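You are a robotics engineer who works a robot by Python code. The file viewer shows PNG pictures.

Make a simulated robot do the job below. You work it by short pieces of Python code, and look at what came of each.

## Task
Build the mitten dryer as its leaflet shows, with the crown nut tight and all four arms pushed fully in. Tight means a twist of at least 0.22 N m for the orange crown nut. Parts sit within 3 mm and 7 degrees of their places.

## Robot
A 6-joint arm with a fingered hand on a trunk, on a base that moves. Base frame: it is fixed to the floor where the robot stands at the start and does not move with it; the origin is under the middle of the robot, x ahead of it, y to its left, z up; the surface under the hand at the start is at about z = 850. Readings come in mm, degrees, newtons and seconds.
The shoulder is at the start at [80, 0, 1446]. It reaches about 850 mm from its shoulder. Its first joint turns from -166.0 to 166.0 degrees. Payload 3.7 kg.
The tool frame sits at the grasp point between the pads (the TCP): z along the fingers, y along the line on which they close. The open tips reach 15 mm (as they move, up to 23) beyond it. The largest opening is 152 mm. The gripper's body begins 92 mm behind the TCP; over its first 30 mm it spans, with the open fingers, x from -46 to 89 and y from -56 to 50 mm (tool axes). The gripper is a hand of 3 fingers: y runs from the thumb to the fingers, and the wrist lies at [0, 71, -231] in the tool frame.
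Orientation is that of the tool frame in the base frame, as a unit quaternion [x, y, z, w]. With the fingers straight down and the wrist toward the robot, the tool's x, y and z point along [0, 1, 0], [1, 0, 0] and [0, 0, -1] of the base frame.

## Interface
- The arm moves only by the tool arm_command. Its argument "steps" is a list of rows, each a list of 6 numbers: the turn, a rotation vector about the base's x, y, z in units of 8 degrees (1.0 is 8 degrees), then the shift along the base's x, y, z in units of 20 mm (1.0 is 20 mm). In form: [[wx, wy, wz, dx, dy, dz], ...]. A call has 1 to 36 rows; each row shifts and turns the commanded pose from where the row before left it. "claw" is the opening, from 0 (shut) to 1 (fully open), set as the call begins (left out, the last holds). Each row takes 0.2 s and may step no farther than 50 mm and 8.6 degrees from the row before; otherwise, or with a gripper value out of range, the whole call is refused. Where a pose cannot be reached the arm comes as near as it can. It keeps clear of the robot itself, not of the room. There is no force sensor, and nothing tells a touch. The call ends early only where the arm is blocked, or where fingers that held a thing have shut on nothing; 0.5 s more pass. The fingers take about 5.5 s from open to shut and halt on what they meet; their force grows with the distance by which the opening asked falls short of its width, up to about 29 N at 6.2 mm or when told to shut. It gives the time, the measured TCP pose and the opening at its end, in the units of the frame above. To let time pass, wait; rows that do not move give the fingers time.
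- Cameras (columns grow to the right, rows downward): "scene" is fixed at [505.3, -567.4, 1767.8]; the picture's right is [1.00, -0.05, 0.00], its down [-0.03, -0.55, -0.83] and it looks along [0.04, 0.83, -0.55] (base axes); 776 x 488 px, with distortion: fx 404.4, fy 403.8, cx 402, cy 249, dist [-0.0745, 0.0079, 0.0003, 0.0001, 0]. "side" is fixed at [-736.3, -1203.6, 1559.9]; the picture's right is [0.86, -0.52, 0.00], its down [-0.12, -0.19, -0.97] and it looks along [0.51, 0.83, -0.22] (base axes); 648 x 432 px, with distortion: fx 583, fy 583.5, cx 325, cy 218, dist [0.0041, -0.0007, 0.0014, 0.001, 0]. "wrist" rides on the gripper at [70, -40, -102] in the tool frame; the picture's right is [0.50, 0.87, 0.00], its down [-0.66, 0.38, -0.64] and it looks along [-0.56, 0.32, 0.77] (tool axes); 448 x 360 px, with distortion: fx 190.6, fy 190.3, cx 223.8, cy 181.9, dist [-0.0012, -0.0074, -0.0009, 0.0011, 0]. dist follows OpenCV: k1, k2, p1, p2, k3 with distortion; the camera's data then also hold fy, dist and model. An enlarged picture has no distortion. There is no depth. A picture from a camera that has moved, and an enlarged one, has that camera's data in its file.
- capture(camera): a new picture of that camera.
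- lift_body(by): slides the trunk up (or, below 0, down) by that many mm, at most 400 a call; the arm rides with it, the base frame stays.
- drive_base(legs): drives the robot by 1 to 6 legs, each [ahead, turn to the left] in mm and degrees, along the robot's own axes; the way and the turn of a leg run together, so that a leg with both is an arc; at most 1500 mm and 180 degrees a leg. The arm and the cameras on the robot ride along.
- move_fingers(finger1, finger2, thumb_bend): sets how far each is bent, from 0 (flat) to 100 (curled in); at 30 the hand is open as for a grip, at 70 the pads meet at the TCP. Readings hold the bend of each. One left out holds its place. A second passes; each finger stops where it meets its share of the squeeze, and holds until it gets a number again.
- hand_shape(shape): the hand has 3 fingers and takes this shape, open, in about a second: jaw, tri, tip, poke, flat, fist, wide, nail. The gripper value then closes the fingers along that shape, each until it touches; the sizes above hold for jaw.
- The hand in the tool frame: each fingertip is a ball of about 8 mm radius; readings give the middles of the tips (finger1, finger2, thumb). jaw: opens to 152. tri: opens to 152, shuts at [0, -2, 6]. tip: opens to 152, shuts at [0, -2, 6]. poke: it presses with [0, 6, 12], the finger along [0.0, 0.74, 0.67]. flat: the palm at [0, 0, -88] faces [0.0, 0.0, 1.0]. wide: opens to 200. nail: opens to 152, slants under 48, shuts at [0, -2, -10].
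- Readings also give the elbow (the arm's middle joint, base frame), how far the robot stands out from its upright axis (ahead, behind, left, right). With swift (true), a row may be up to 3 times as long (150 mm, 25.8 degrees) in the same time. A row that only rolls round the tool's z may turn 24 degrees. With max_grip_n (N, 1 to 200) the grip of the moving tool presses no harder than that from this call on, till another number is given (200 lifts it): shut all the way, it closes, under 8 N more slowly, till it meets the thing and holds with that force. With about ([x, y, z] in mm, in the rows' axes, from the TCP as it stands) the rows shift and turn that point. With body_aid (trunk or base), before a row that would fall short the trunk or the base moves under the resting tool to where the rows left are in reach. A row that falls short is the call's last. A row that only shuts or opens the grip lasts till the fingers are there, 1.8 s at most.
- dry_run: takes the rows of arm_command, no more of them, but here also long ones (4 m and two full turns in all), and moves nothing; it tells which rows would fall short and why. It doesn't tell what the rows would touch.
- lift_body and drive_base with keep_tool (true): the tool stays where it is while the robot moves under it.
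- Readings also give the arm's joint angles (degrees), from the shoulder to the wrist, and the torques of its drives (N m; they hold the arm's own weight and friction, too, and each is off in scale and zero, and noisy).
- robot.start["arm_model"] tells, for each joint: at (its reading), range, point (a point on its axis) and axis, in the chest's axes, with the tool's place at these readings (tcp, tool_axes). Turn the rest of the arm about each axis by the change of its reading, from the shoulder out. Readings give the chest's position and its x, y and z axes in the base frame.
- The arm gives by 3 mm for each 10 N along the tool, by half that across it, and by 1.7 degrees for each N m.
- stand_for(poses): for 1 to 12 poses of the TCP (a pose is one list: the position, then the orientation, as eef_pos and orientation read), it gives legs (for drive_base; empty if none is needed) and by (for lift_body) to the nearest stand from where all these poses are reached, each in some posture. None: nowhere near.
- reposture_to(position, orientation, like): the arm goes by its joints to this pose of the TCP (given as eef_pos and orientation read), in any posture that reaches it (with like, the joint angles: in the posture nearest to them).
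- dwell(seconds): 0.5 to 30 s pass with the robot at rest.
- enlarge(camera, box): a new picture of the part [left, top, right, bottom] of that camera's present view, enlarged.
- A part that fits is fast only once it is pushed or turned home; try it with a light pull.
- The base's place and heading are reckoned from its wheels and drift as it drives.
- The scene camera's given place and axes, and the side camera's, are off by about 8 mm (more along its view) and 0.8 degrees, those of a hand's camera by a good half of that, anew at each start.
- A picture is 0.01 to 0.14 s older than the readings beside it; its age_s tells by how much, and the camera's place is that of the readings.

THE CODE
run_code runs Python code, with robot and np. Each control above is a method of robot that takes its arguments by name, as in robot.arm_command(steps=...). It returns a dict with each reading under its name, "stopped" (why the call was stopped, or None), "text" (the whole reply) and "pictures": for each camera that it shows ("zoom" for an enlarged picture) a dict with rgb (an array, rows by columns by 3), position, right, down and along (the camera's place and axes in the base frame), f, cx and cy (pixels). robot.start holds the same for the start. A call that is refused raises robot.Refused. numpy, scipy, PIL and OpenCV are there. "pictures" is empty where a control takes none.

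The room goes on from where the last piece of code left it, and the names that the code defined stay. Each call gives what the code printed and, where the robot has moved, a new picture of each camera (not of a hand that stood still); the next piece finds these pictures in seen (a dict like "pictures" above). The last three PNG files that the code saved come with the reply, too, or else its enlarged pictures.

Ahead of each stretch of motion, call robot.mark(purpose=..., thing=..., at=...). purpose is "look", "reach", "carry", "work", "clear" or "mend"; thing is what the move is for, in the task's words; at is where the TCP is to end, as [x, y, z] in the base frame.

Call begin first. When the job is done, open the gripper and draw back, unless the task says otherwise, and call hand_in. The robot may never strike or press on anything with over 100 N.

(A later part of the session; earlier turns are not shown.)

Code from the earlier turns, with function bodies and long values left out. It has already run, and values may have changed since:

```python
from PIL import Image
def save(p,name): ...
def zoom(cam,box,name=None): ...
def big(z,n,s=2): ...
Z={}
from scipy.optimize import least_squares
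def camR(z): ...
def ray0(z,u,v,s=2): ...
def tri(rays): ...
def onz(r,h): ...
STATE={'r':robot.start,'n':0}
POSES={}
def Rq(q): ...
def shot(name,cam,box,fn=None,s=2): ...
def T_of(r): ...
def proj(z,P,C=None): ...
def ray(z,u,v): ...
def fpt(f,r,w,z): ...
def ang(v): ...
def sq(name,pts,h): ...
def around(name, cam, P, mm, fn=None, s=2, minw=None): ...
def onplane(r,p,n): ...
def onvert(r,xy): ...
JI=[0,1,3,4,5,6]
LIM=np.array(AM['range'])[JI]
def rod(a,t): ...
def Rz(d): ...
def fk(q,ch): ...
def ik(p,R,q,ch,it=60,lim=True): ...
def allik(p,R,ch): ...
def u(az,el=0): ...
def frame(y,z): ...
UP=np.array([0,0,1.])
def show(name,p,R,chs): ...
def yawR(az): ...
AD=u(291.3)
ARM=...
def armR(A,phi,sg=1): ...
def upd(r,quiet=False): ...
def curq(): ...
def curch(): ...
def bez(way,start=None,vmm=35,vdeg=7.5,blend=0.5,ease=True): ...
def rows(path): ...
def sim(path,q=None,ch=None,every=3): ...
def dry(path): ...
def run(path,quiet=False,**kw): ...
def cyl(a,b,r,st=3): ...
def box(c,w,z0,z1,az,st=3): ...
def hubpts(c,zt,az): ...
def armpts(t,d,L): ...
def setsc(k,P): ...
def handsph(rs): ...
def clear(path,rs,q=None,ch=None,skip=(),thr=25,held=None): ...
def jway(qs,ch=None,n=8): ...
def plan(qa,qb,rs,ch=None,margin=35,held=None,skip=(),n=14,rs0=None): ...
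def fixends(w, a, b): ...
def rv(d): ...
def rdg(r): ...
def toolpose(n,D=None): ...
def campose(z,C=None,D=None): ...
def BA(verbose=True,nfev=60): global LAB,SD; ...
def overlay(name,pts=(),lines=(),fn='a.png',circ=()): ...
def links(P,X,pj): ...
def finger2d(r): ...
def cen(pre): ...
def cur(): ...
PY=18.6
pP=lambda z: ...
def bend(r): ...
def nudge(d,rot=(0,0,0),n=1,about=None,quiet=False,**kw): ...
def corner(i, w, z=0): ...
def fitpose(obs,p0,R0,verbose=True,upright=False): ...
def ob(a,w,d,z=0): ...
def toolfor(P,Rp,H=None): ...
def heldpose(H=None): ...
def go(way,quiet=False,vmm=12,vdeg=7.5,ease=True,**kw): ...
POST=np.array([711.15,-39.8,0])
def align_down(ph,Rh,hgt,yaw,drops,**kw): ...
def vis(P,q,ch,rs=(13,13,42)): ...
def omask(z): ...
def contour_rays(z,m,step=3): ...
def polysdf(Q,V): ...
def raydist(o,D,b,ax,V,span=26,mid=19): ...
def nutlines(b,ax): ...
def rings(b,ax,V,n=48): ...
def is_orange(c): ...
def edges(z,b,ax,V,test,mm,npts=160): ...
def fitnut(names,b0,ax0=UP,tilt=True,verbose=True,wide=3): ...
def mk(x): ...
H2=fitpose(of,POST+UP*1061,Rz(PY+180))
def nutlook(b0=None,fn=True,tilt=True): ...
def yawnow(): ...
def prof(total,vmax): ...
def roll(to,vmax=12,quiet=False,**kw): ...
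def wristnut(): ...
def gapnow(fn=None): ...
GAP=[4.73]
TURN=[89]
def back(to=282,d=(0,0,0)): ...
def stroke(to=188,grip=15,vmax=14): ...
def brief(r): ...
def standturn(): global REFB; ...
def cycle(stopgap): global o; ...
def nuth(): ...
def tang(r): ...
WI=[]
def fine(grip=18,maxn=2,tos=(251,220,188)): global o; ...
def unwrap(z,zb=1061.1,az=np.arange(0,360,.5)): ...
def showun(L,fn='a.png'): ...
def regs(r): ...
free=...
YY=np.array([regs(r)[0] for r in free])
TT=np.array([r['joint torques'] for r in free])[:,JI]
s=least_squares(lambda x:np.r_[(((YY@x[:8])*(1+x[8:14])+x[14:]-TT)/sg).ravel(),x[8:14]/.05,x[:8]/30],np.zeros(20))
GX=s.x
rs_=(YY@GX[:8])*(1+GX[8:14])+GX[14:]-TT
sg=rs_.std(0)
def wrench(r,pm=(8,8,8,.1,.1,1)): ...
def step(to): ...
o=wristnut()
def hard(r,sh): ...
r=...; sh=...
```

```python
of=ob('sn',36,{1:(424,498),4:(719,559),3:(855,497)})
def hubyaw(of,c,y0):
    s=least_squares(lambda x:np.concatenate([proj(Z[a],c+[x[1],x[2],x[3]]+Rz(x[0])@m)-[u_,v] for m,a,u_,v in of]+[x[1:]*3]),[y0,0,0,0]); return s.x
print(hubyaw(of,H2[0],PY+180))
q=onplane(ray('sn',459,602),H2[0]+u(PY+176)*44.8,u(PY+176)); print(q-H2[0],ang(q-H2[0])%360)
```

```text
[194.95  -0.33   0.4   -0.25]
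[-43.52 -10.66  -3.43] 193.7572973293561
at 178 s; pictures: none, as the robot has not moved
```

```python
r,sh=step(232)
```

```text
t 178.8 None p [ 711.51  -39.95 1093.1 ] yaw 231.9 tilt [-0.09  0.06] w 28.8 tq [4.17, 15.71, 1.85, 4.09, 0.03, 0.33, 0.72] ch 1409.1
     gap -0.292 h 1060.865 stand [-0.62  0.31] turned 9.2 (asked 9.1) 1544 [-0.46  0.26  0.1 ] wrench [-2.13 -2.31  2.17  0.12  0.01 -0.48]
at 179 s; pictures: scene, wrist, side, b.png
```

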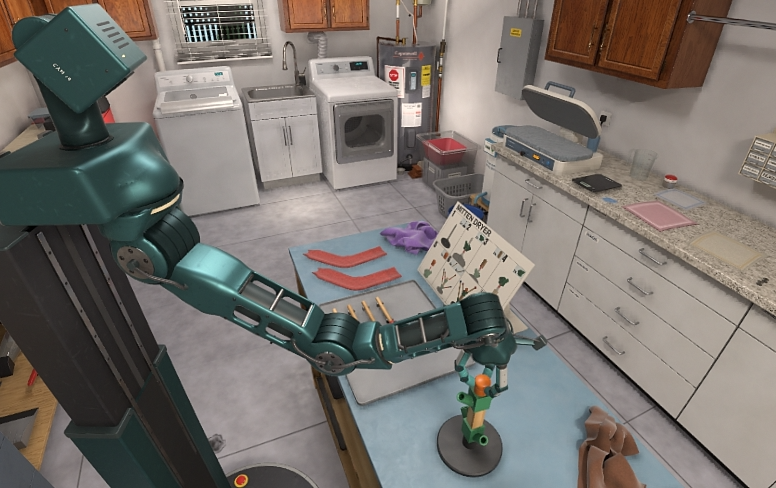

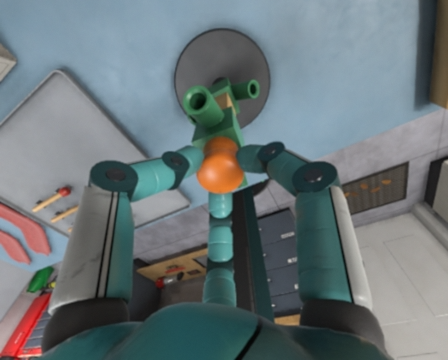

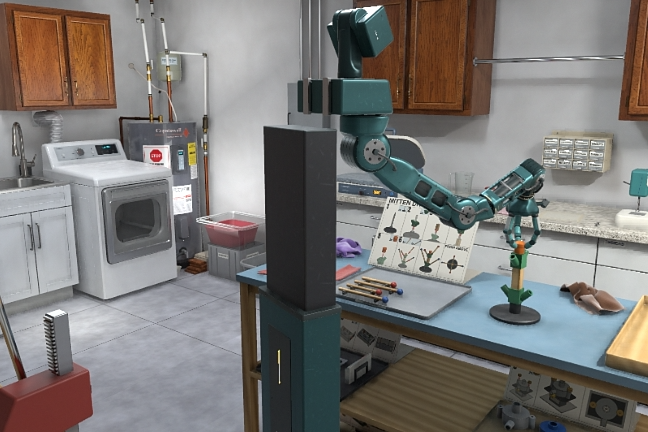

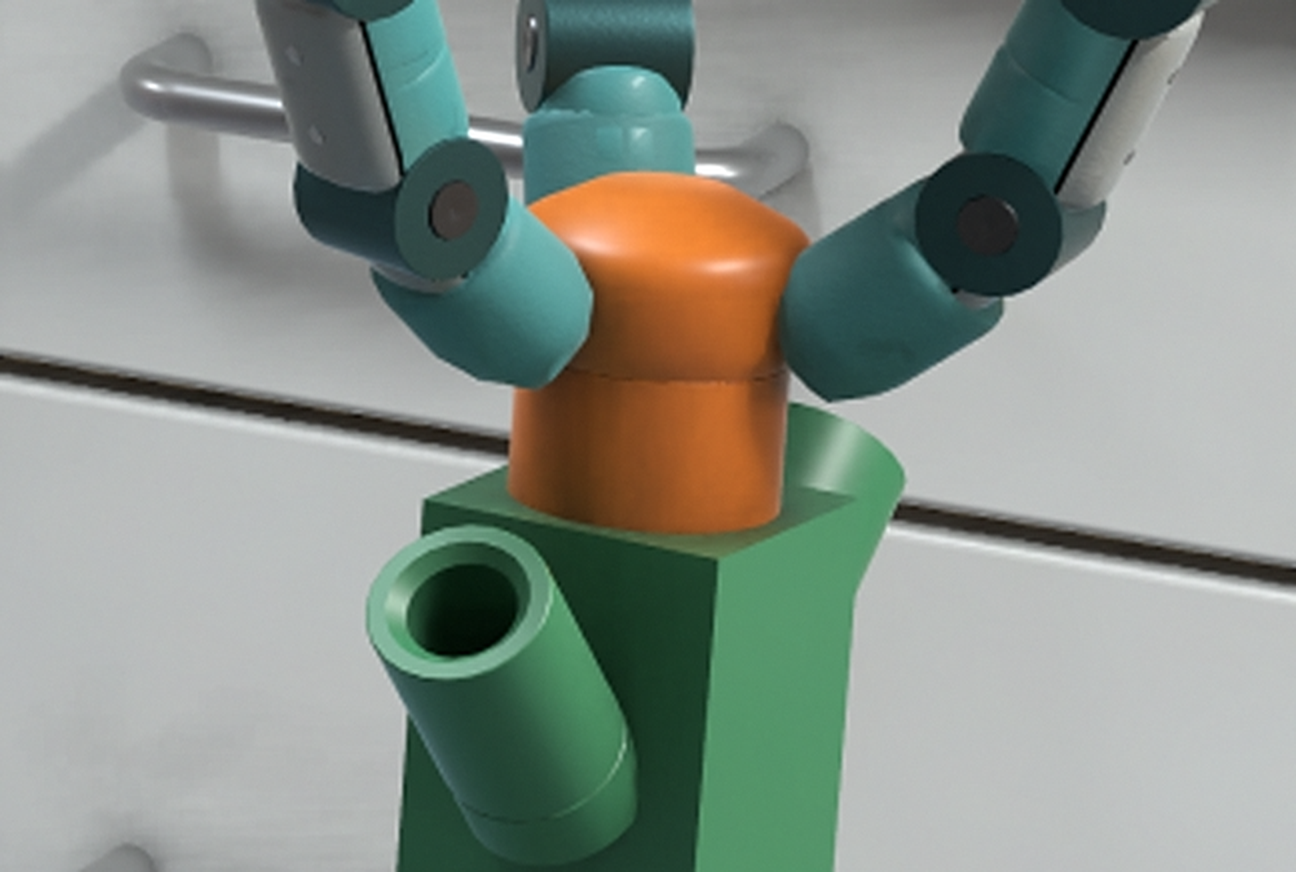

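```python
import inspect
print(STATE['r']['text'])
print(LIM)
for c,fn in (('scene','a.png'),('side','b.png'),('wrist','c.png')):
    b=robot.capture(camera=c)['pictures'][c]; Image.fromarray(b['rgb']).resize((b['rgb'].shape[1]*2,b['rgb'].shape[0]*2),Image.LANCZOS).save(fn)
```

```text
time_s: 178.8
eef_pos: [712.5, -39.3, 1093.0]
orientation: [0.945, -0.326, -0.001, 0.0]
width: 28.8
shape: jaw
bend: [63.0, 64.0, 62.0]
fingertips: [[19.1, 10.5, 5.6], [-17.5, 9.8, 4.9], [0.1, -20.0, 5.6]]
joint angles: [10.3, 51.7, 0.0, 68.0, 35.0, -96.9, 129.4]
joint torques: [4.17, 15.71, 1.85, 4.09, 0.03, 0.33, 0.72]
elbow: [427.8, -52.6, 1225.4]
joints allow a turn about the tool's z of: [40.0, -50.0]
trunk travel left (down, up): [-770.0, 70.0]
robot x, y, heading: [62.5, -2.3, -0.0]
stands out: [760.0, 268.0, 304.0, 304.0]
chest position: [61.8, 0.2, 1409.1]
chest axes: [[1.0, 0.0, -0.0007], [0.0, 1.0, -0.0003], [0.0007, 0.0003, 1.0]]
[[-164.  164.]
 [ -66.  124.]
 [   2.  147.]
 [-164.  164.]
 [-115.   55.]
 [-172.  172.]]
at 179 s; pictures: a.png, b.png, c.png
```

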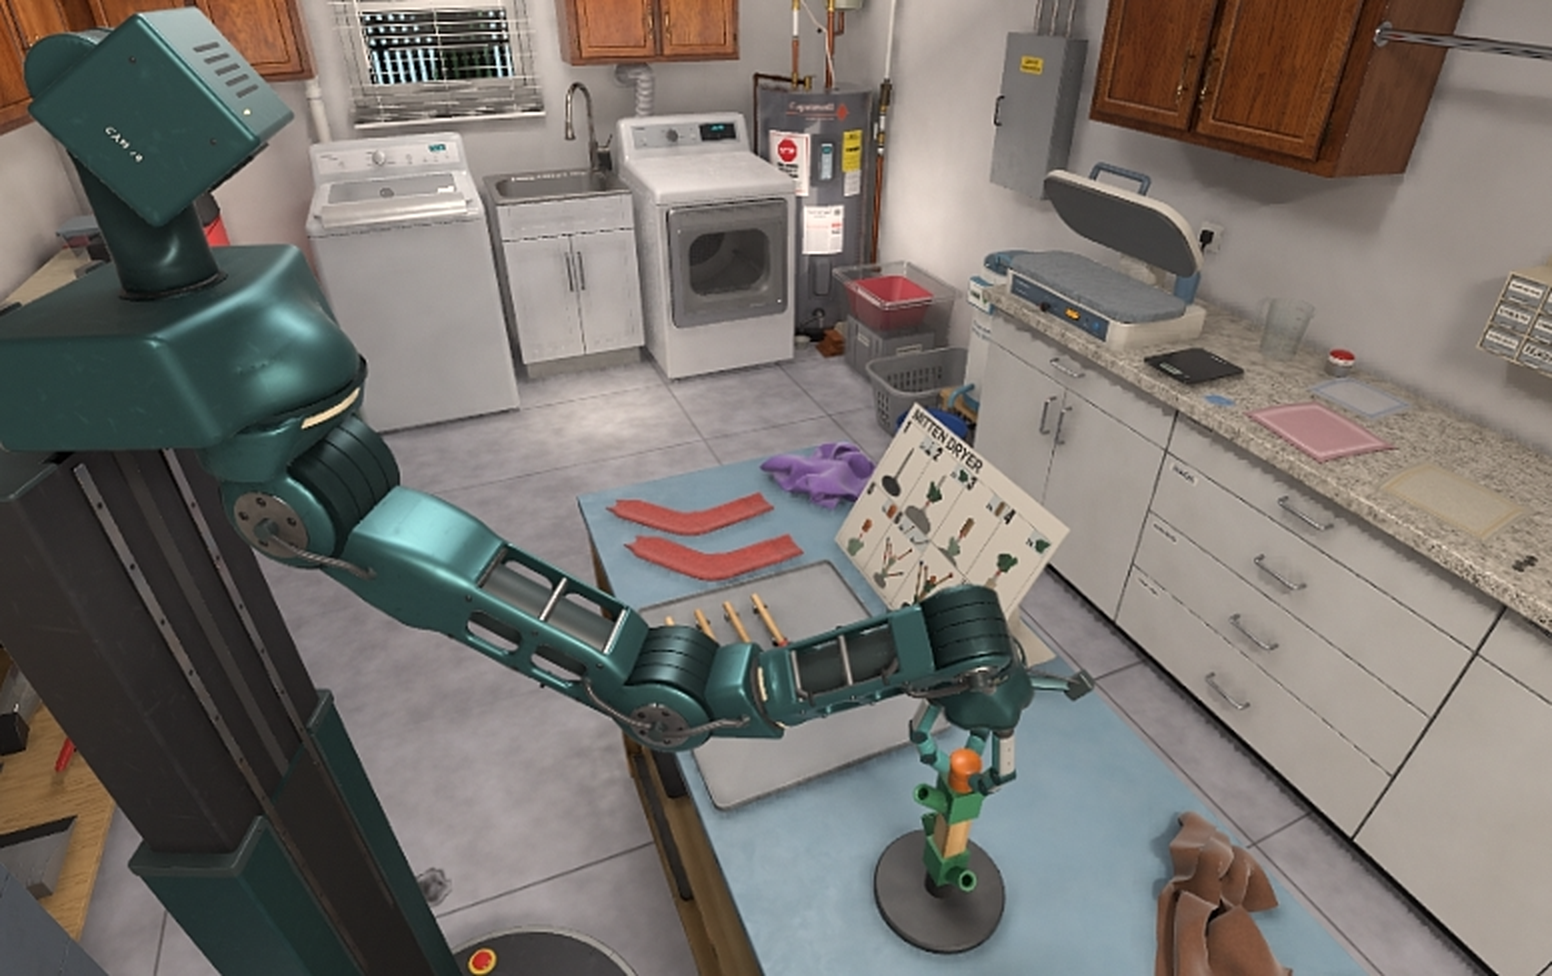

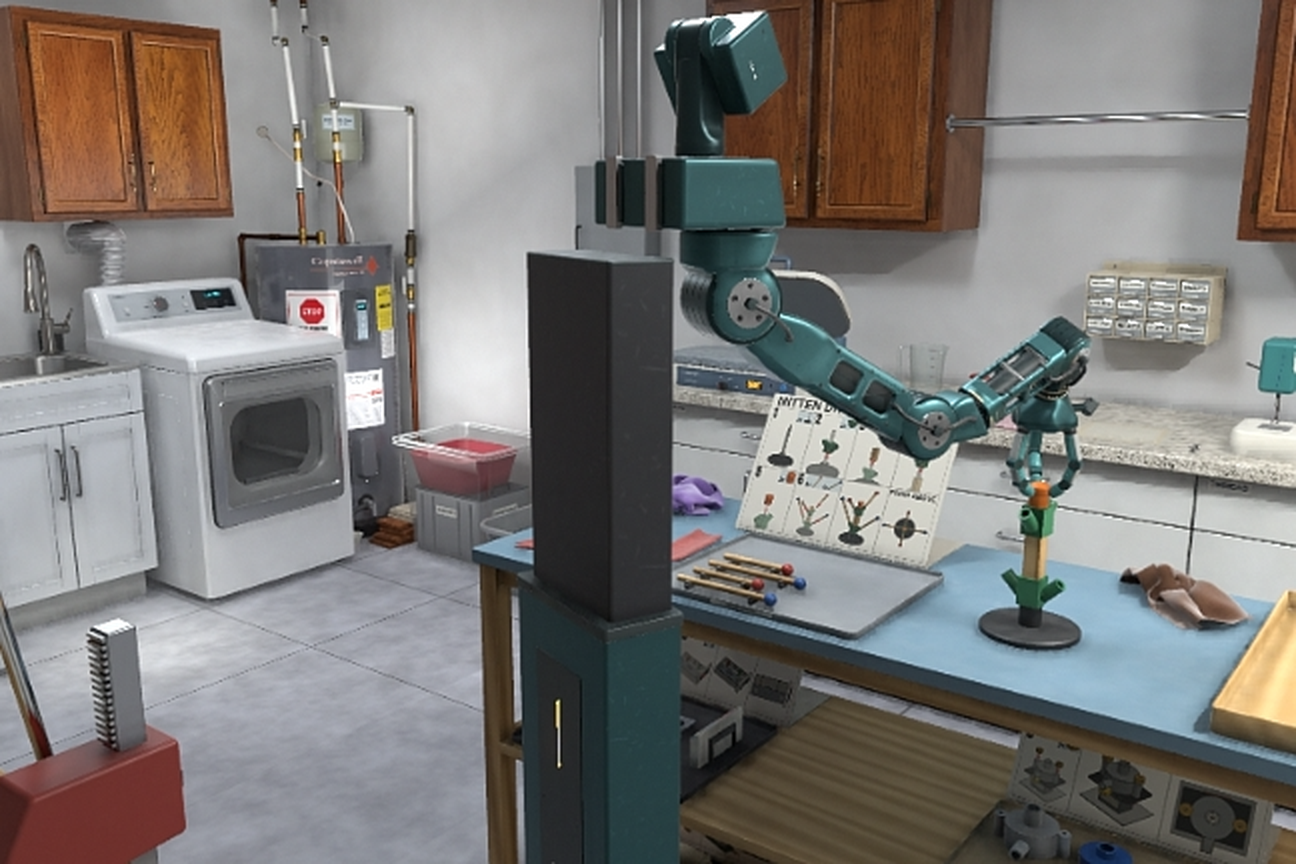

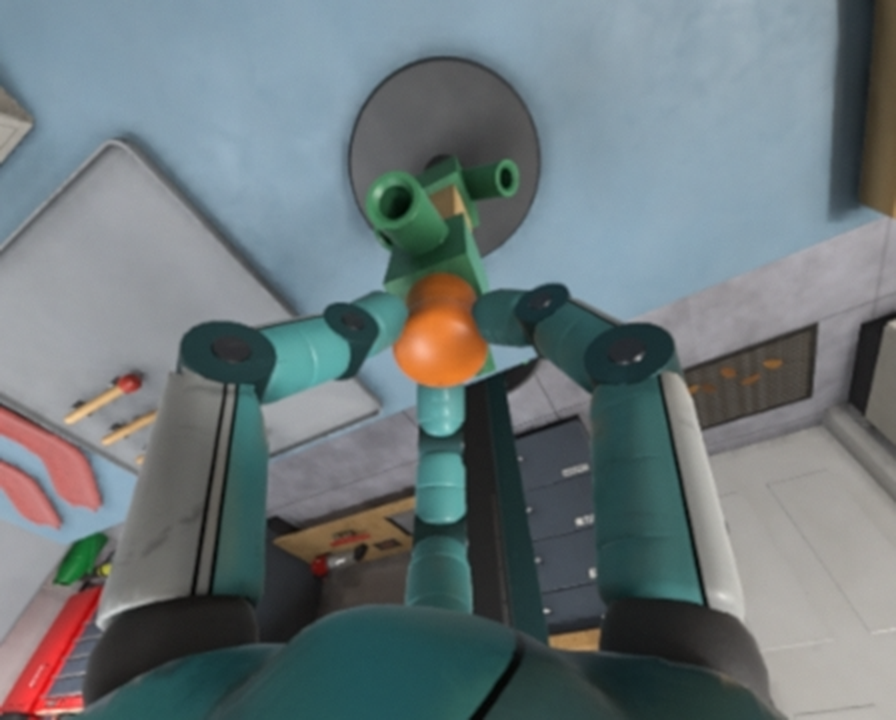

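```python
setsc('nut',cyl(POST+UP*1061,POST+UP*1099,17))
def mouth(A,H,r=44.7,dz=3.4): return POST+u(A)*r+UP*(H-dz)
around('w_far','wrist',mouth(14,H2)-u(14,45)*12,90,'a.png')
around('s_low','side',POST+UP*925,150,'b.png')
around('c_all','scene',POST+UP*990,260,'c.png')
```

```text
Traceback (most recent call last):
  File "code82", line 3, in <module>
    around('w_far','wrist',mouth(14,H2)-u(14,45)*12,90,'a.png')
                           ~~~~~^^^^^^^
  File "code82", line 2, in mouth
    def mouth(A,H,r=44.7,dz=3.4): return POST+u(A)*r+UP*(H-dz)
                                                         ~^~~
TypeError: unsupported operand type(s) for -: 'tuple' and 'float'
at 179 s; pictures: none, as the robot has not moved
```

```python
ZL,ZU=945.2,1060.8
around('w_far','wrist',mouth(14,ZU)-u(14,45)*12,90,'a.png')
around('s_low','side',POST+UP*925,150,'b.png')
around('c_all','scene',POST+UP*990,260,'c.png');
```

```text
at 179 s; pictures: a.png, b.png, c.png
```

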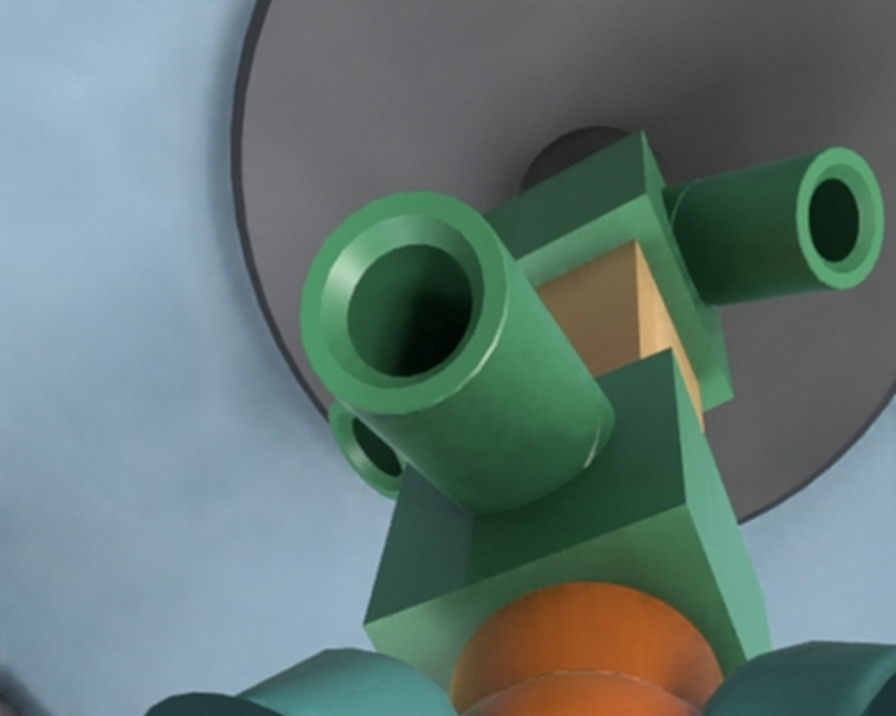

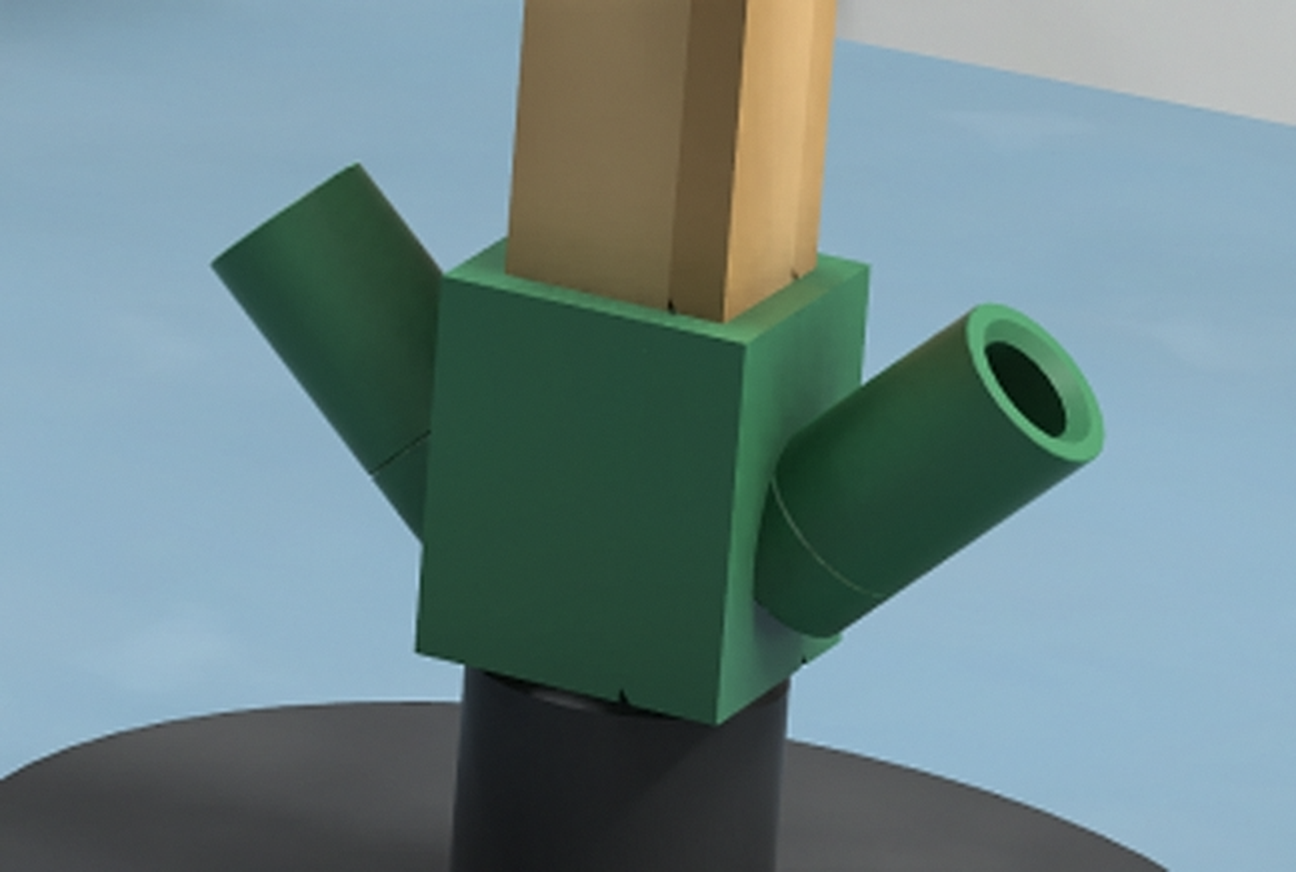

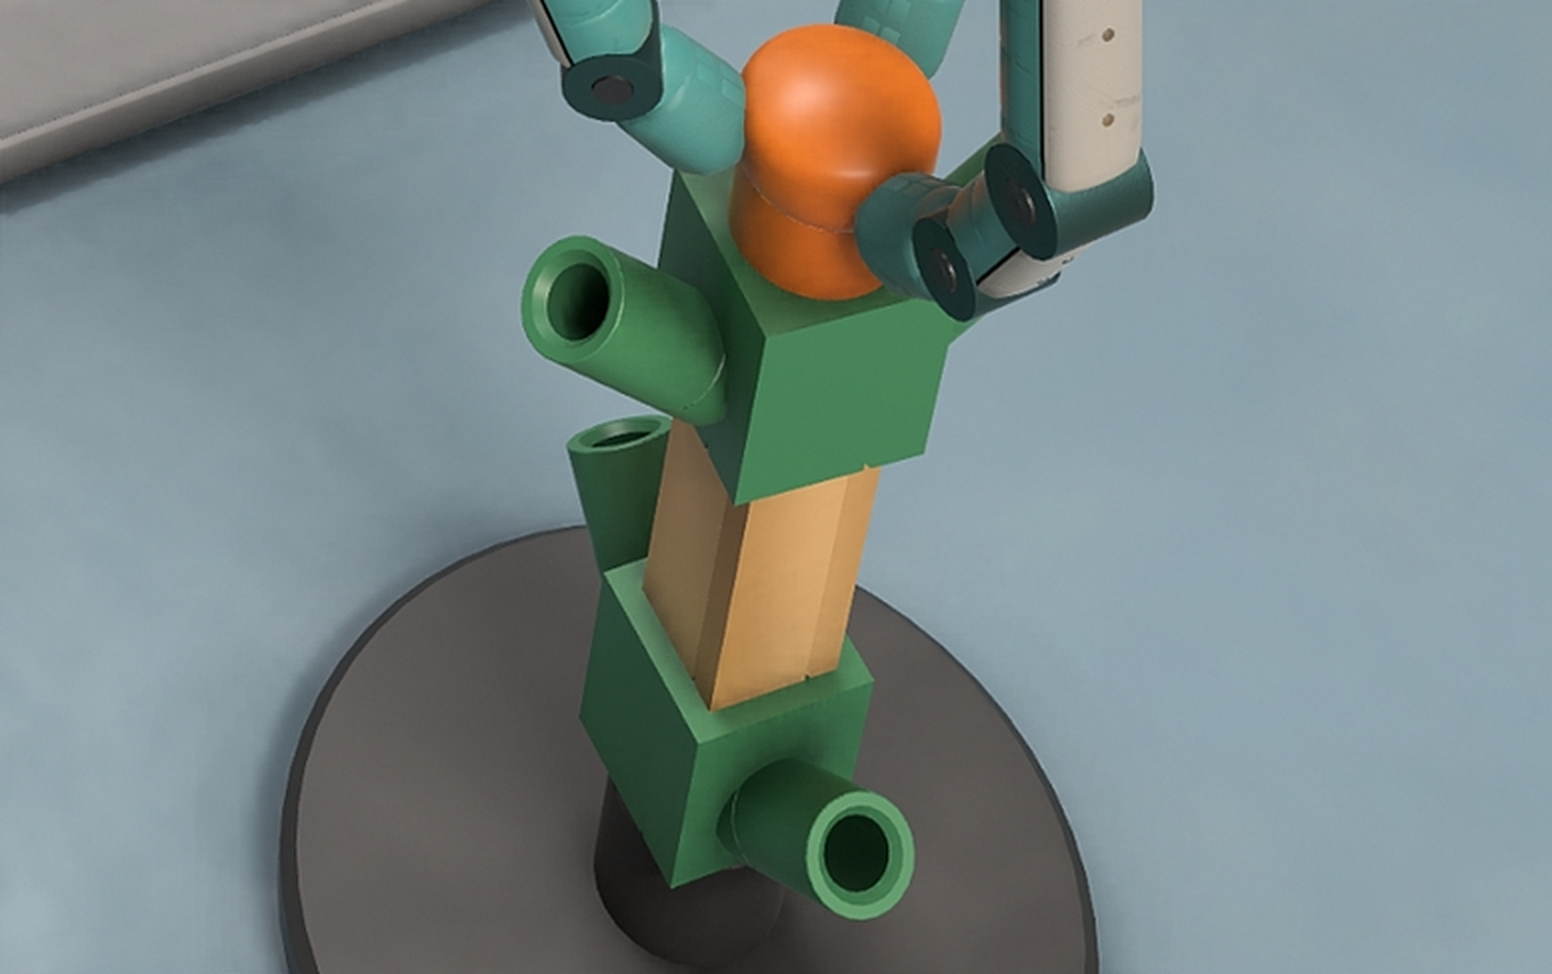

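```python
def linedist(r,b,ax):
    o,d=r; n=np.cross(d,ax); return abs((o-b)@n)/np.linalg.norm(n)
def ptres(r,P): o,d=r; return np.cross(P-o,d)
def circdist(r,c,ax,rad):
    C=rings(c,ax,np.array([[0,0],[rad,0],[0,0]]),720)[0]; o,d=r; return np.linalg.norm(np.cross(C-o,d),axis=1).min()
def res(x):
    cx,cy,zt,A,r,dz,el,R,dep=x; c=np.array([cx,cy,zt]); out=[]
    cor=lambda a,h=0: c+u(A+a)*18*2**.5-UP*h
    m=lambda a: c+u(A+a)*r-UP*dz
    for n,P,uv in [('s_low',cor(45),(444,277)),('s_low',cor(135),(746,345)),('s_low',cor(225),(870,265)),('s_low',cor(45,45.8),(416,651)),('s_low',cor(135,45.8),(718,724)),('s_low',m(180),(1035,383)),('s_low',m(0),(285,213.5)),
                   ('c_all',cor(45),(604,573)),('c_all',cor(135),(698,743)),('c_all',cor(225),(873,681)),('c_all',cor(45,45.8),(580,717)),('c_all',cor(135,45.8),(672,888)),('c_all',m(180),(860,855)),('c_all',m(0),(620,434))]:
        out+=list(ptres(ray(n,*uv),P))
    for a,uv in [(0,(359,163)),(0,(211,264)),(0,(371,475)),(0,(423,543)),(0,(442,273)),(180,(973,310)),(180,(790,440)),(180,(1093,457)),(180,(840,630))]:
        out.append(linedist(ray('s_low',*uv),m(a),u(A+a,el))-R)
    for a,uv in [(0,(371,475)),(0,(428,433)),(180,(772,478)),(180,(800,540)),(180,(882,597))]:
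        out.append(circdist(ray('s_low',*uv),m(a)-u(A+a,el)*dep,u(A+a,el),R))
    return np.array(out)
s=least_squares(res,[711.15,-39.8,945.2,107.3,44.7,3.4,45,10.2,29]); print(s.x.round(2),np.abs(s.fun).max().round(2)); print(s.fun[-14:].round(2))
around('lf','side',np.array([720,480,990.]),520,'a.png');
around('s_up','side',POST+UP*1050,150,'b.png');
around('s_arms','side',np.array([455,380,868.]),330,'c.png');
```

```text
[711.2  -39.27 944.96 107.44  44.67   3.2   45.1   10.31  29.94] 0.36
[ 0.06 -0.04 -0.04 -0.08 -0.02  0.01 -0.18 -0.08 -0.16  0.26  0.31  0.21  0.36  0.18]
at 179 s; pictures: a.png, b.png, c.png
```

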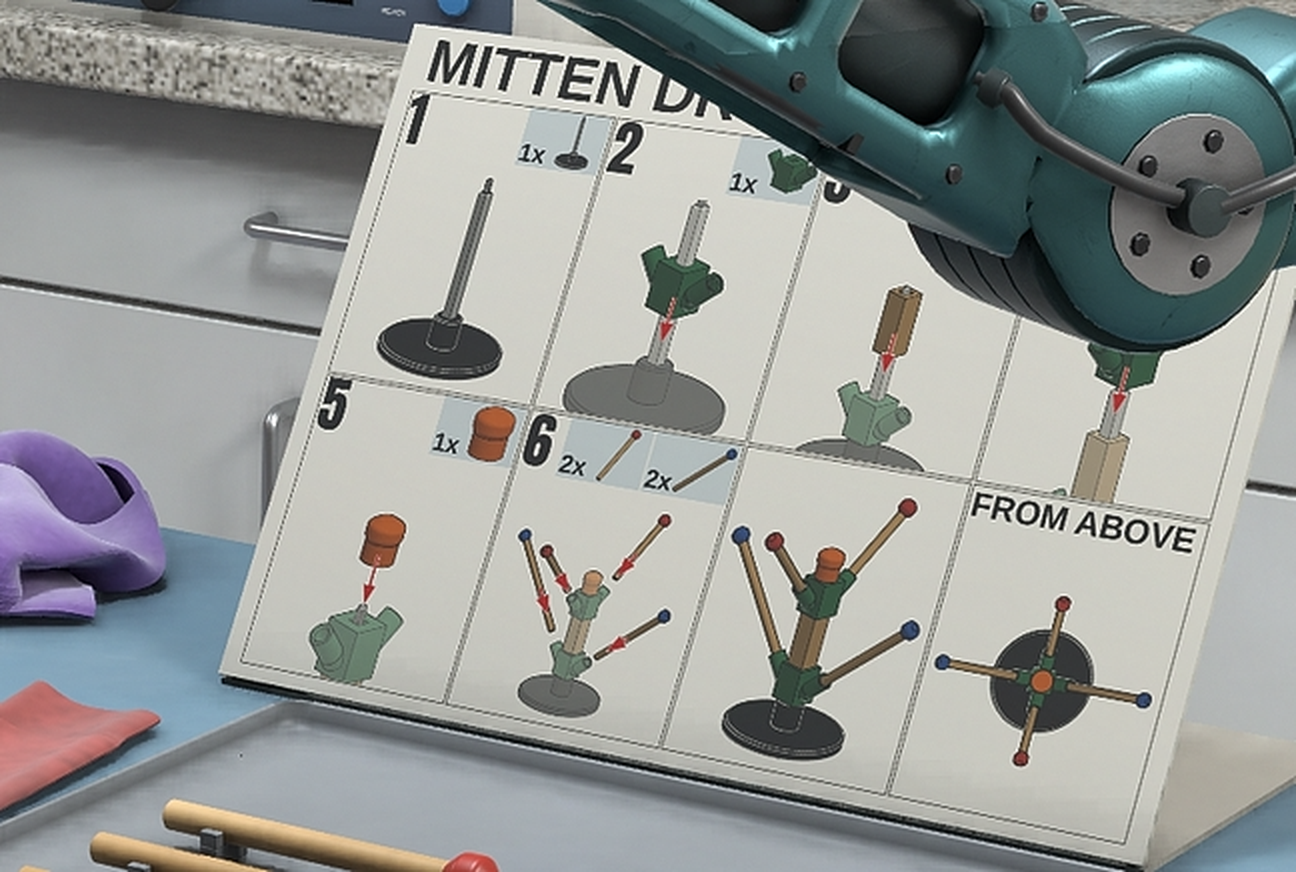

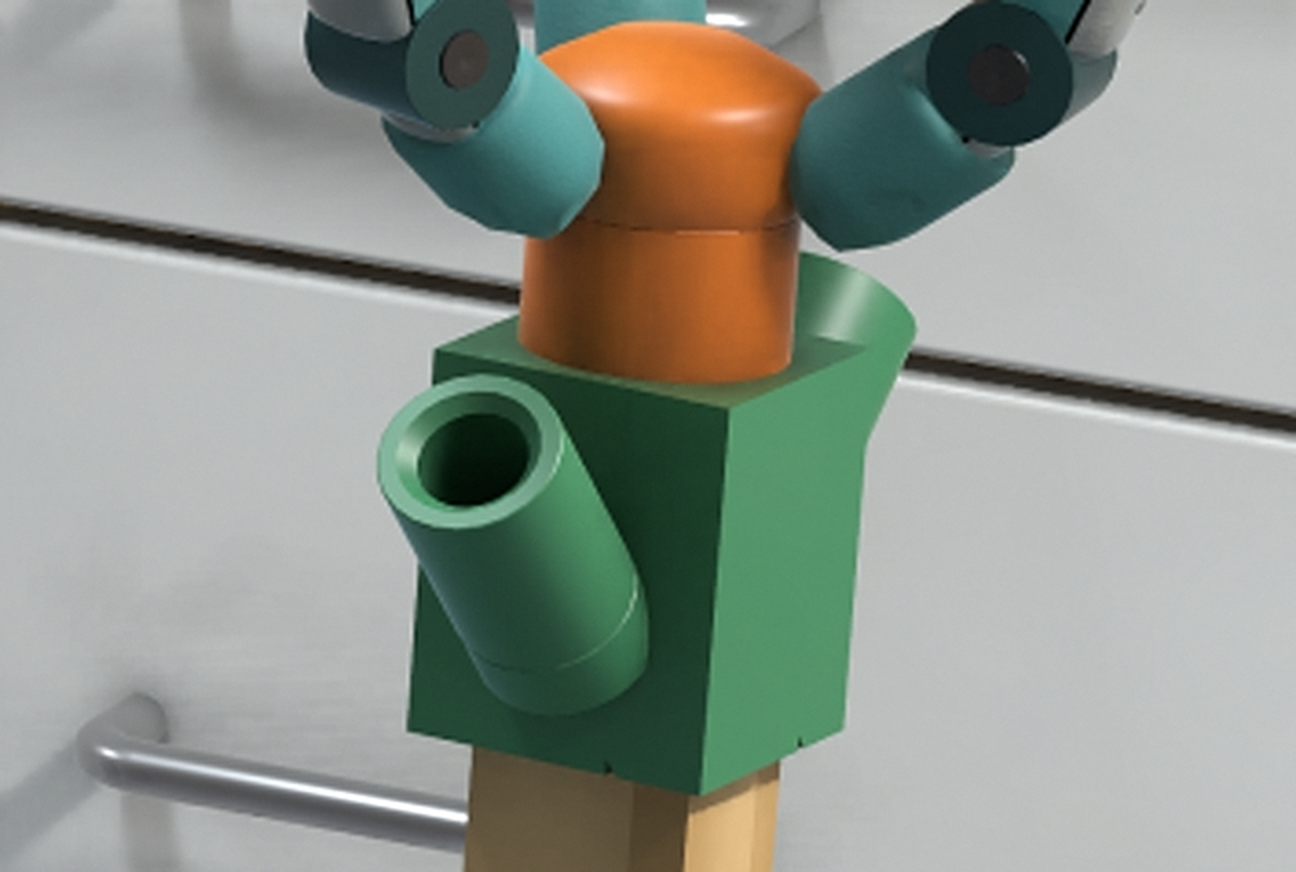

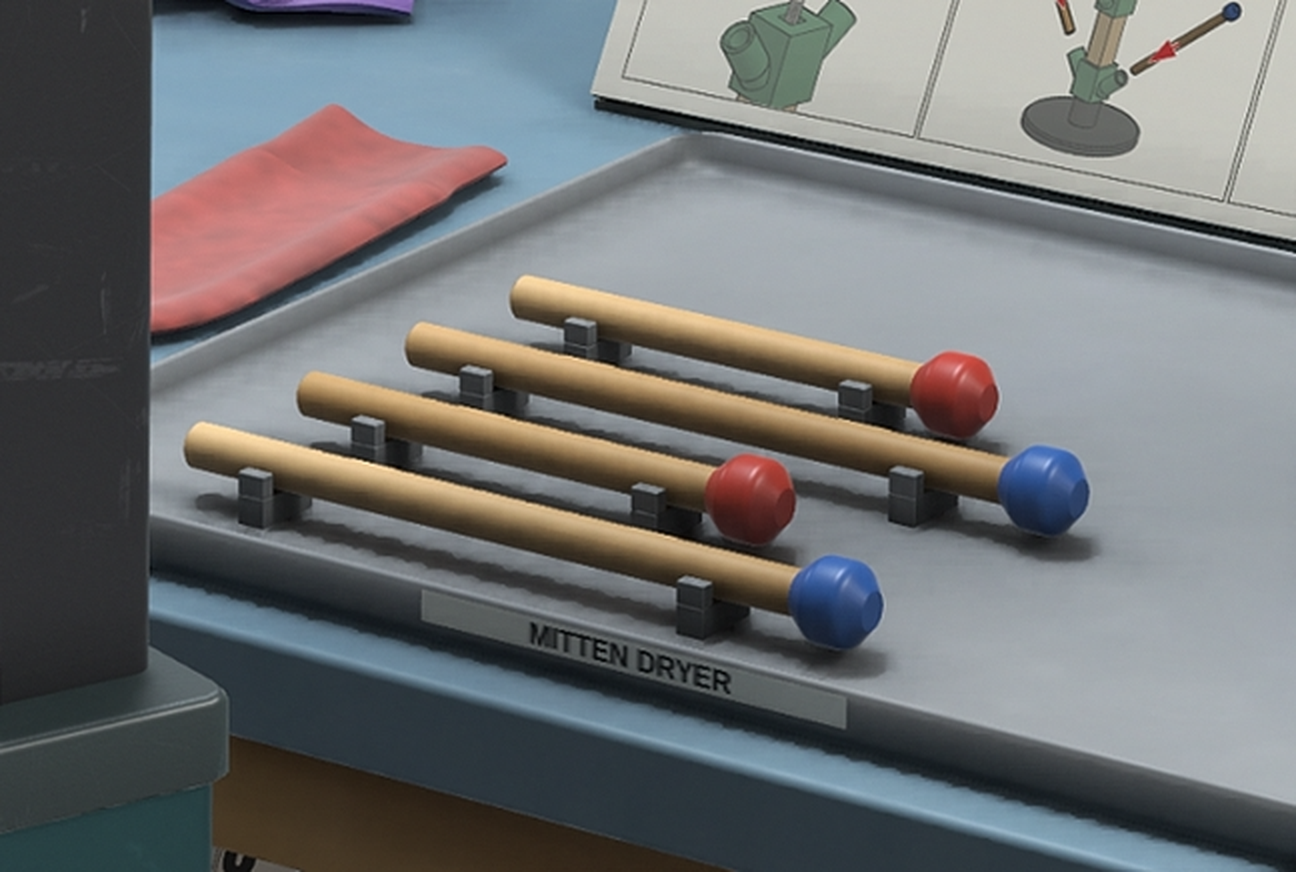

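```python
HUBL=dict(c=np.array([711.2,-39.27,944.96]),A=107.44)
around('c_tips','scene',np.array([445,440,868.]),260,'a.png');
around('s_tips','side',np.array([425,455,868.]),160,'b.png');
around('s_knobs','side',np.array([480,315,868.]),160,'c.png');
print(ARM,AD); print([ (k,z['cam'],z['pose']) for k,z in Z.items()])
```

```text
{'b1': (array([351.5, 437.5, 868.3]), 200), 'r1': (array([398.6, 455.4, 868.3]), 145), 'b2': (array([445.7, 473.4, 868.3]), 200), 'r2': (array([492.7, 491.4, 868.3]), 145)} [ 0.36 -0.93  0.  ]
[('s_tray', 'side', 0), ('s_arms', 'side', 77), ('s_post', 'side', 0), ('c_tray', 'scene', 0), ('c_arms', 'scene', 0), ('c_post', 'scene', 0), ('w0', 'wrist', 0), ('c_hand', 'scene', 0), ('s_hand', 'side', 0), ('s_far', 'side', 0), ('c_far', 'scene', 0), ('s_far2', 'side', 0), ('c_far2', 'scene', 0), ('w_th', 'wrist', 0), ('w_f1', 'wrist', 0), ('w_f2', 'wrist', 0), ('c_l1', 'scene', 0), ('c_l2', 'scene', 0), ('s_l', 'side', 0), ('c_top', 'scene', 0), ('s_top', 'side', 0), ('c_bot', 'scene', 0), ('c1', 'scene', 1), ('s1', 'side', 1), ('w1', 'wrist', 1), ('w1sp', 'wrist', 1), ('w1post', 'wrist', 1), ('w1hB', 'wrist', 1), ('c2', 'scene', 4), ('s2', 'side', 4), ('w2', 'wrist', 4), ('c3', 'scene', 5), ('s3', 'side', 5), ('w3', 'wrist', 5), ('c3b', 'scene', 7), ('s3b', 'side', 7), ('w3b', 'wrist', 7), ('c4', 'scene', 8), ('s4', 'side', 8), ('w4', 'wrist', 8), ('c5', 'scene', 9), ('s5', 'side', 9), ('w5', 'wrist', 9), ('c6', 'scene', 12), ('s6', 'side', 12), ('c7', 'scene', 15), ('w7', 'wrist', 16), ('s7', 'side', 16), ('c8', 'scene', 19), ('s8', 'side', 19), ('w8', 'wrist', 17), ('w9', 'wrist', 21), ('w10', 'wrist', 23), ('c10', 'scene', 23), ('s10', 'side', 23), ('c11', 'scene', 25), ('s11', 'side', 26), ('w11', 'wrist', 24), ('cn', 'scene', 77), ('sn', 'side',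 77), ('c12', 'scene', 28), ('s12', 'side', 28), ('wn', 'wrist', 77), ('cb', 'scene', 77), ('sh', 'side', 77), ('_t', 'wrist', 66), ('w_far', 'wrist', 77), ('s_low', 'side', 77), ('c_all', 'scene', 77), ('lf', 'side', 77), ('s_up', 'side', 77), ('c_tips', 'scene', 77), ('s_tips', 'side', 77), ('s_knobs', 'side', 77)]
at 179 s; pictures: a.png, b.png, c.png
```

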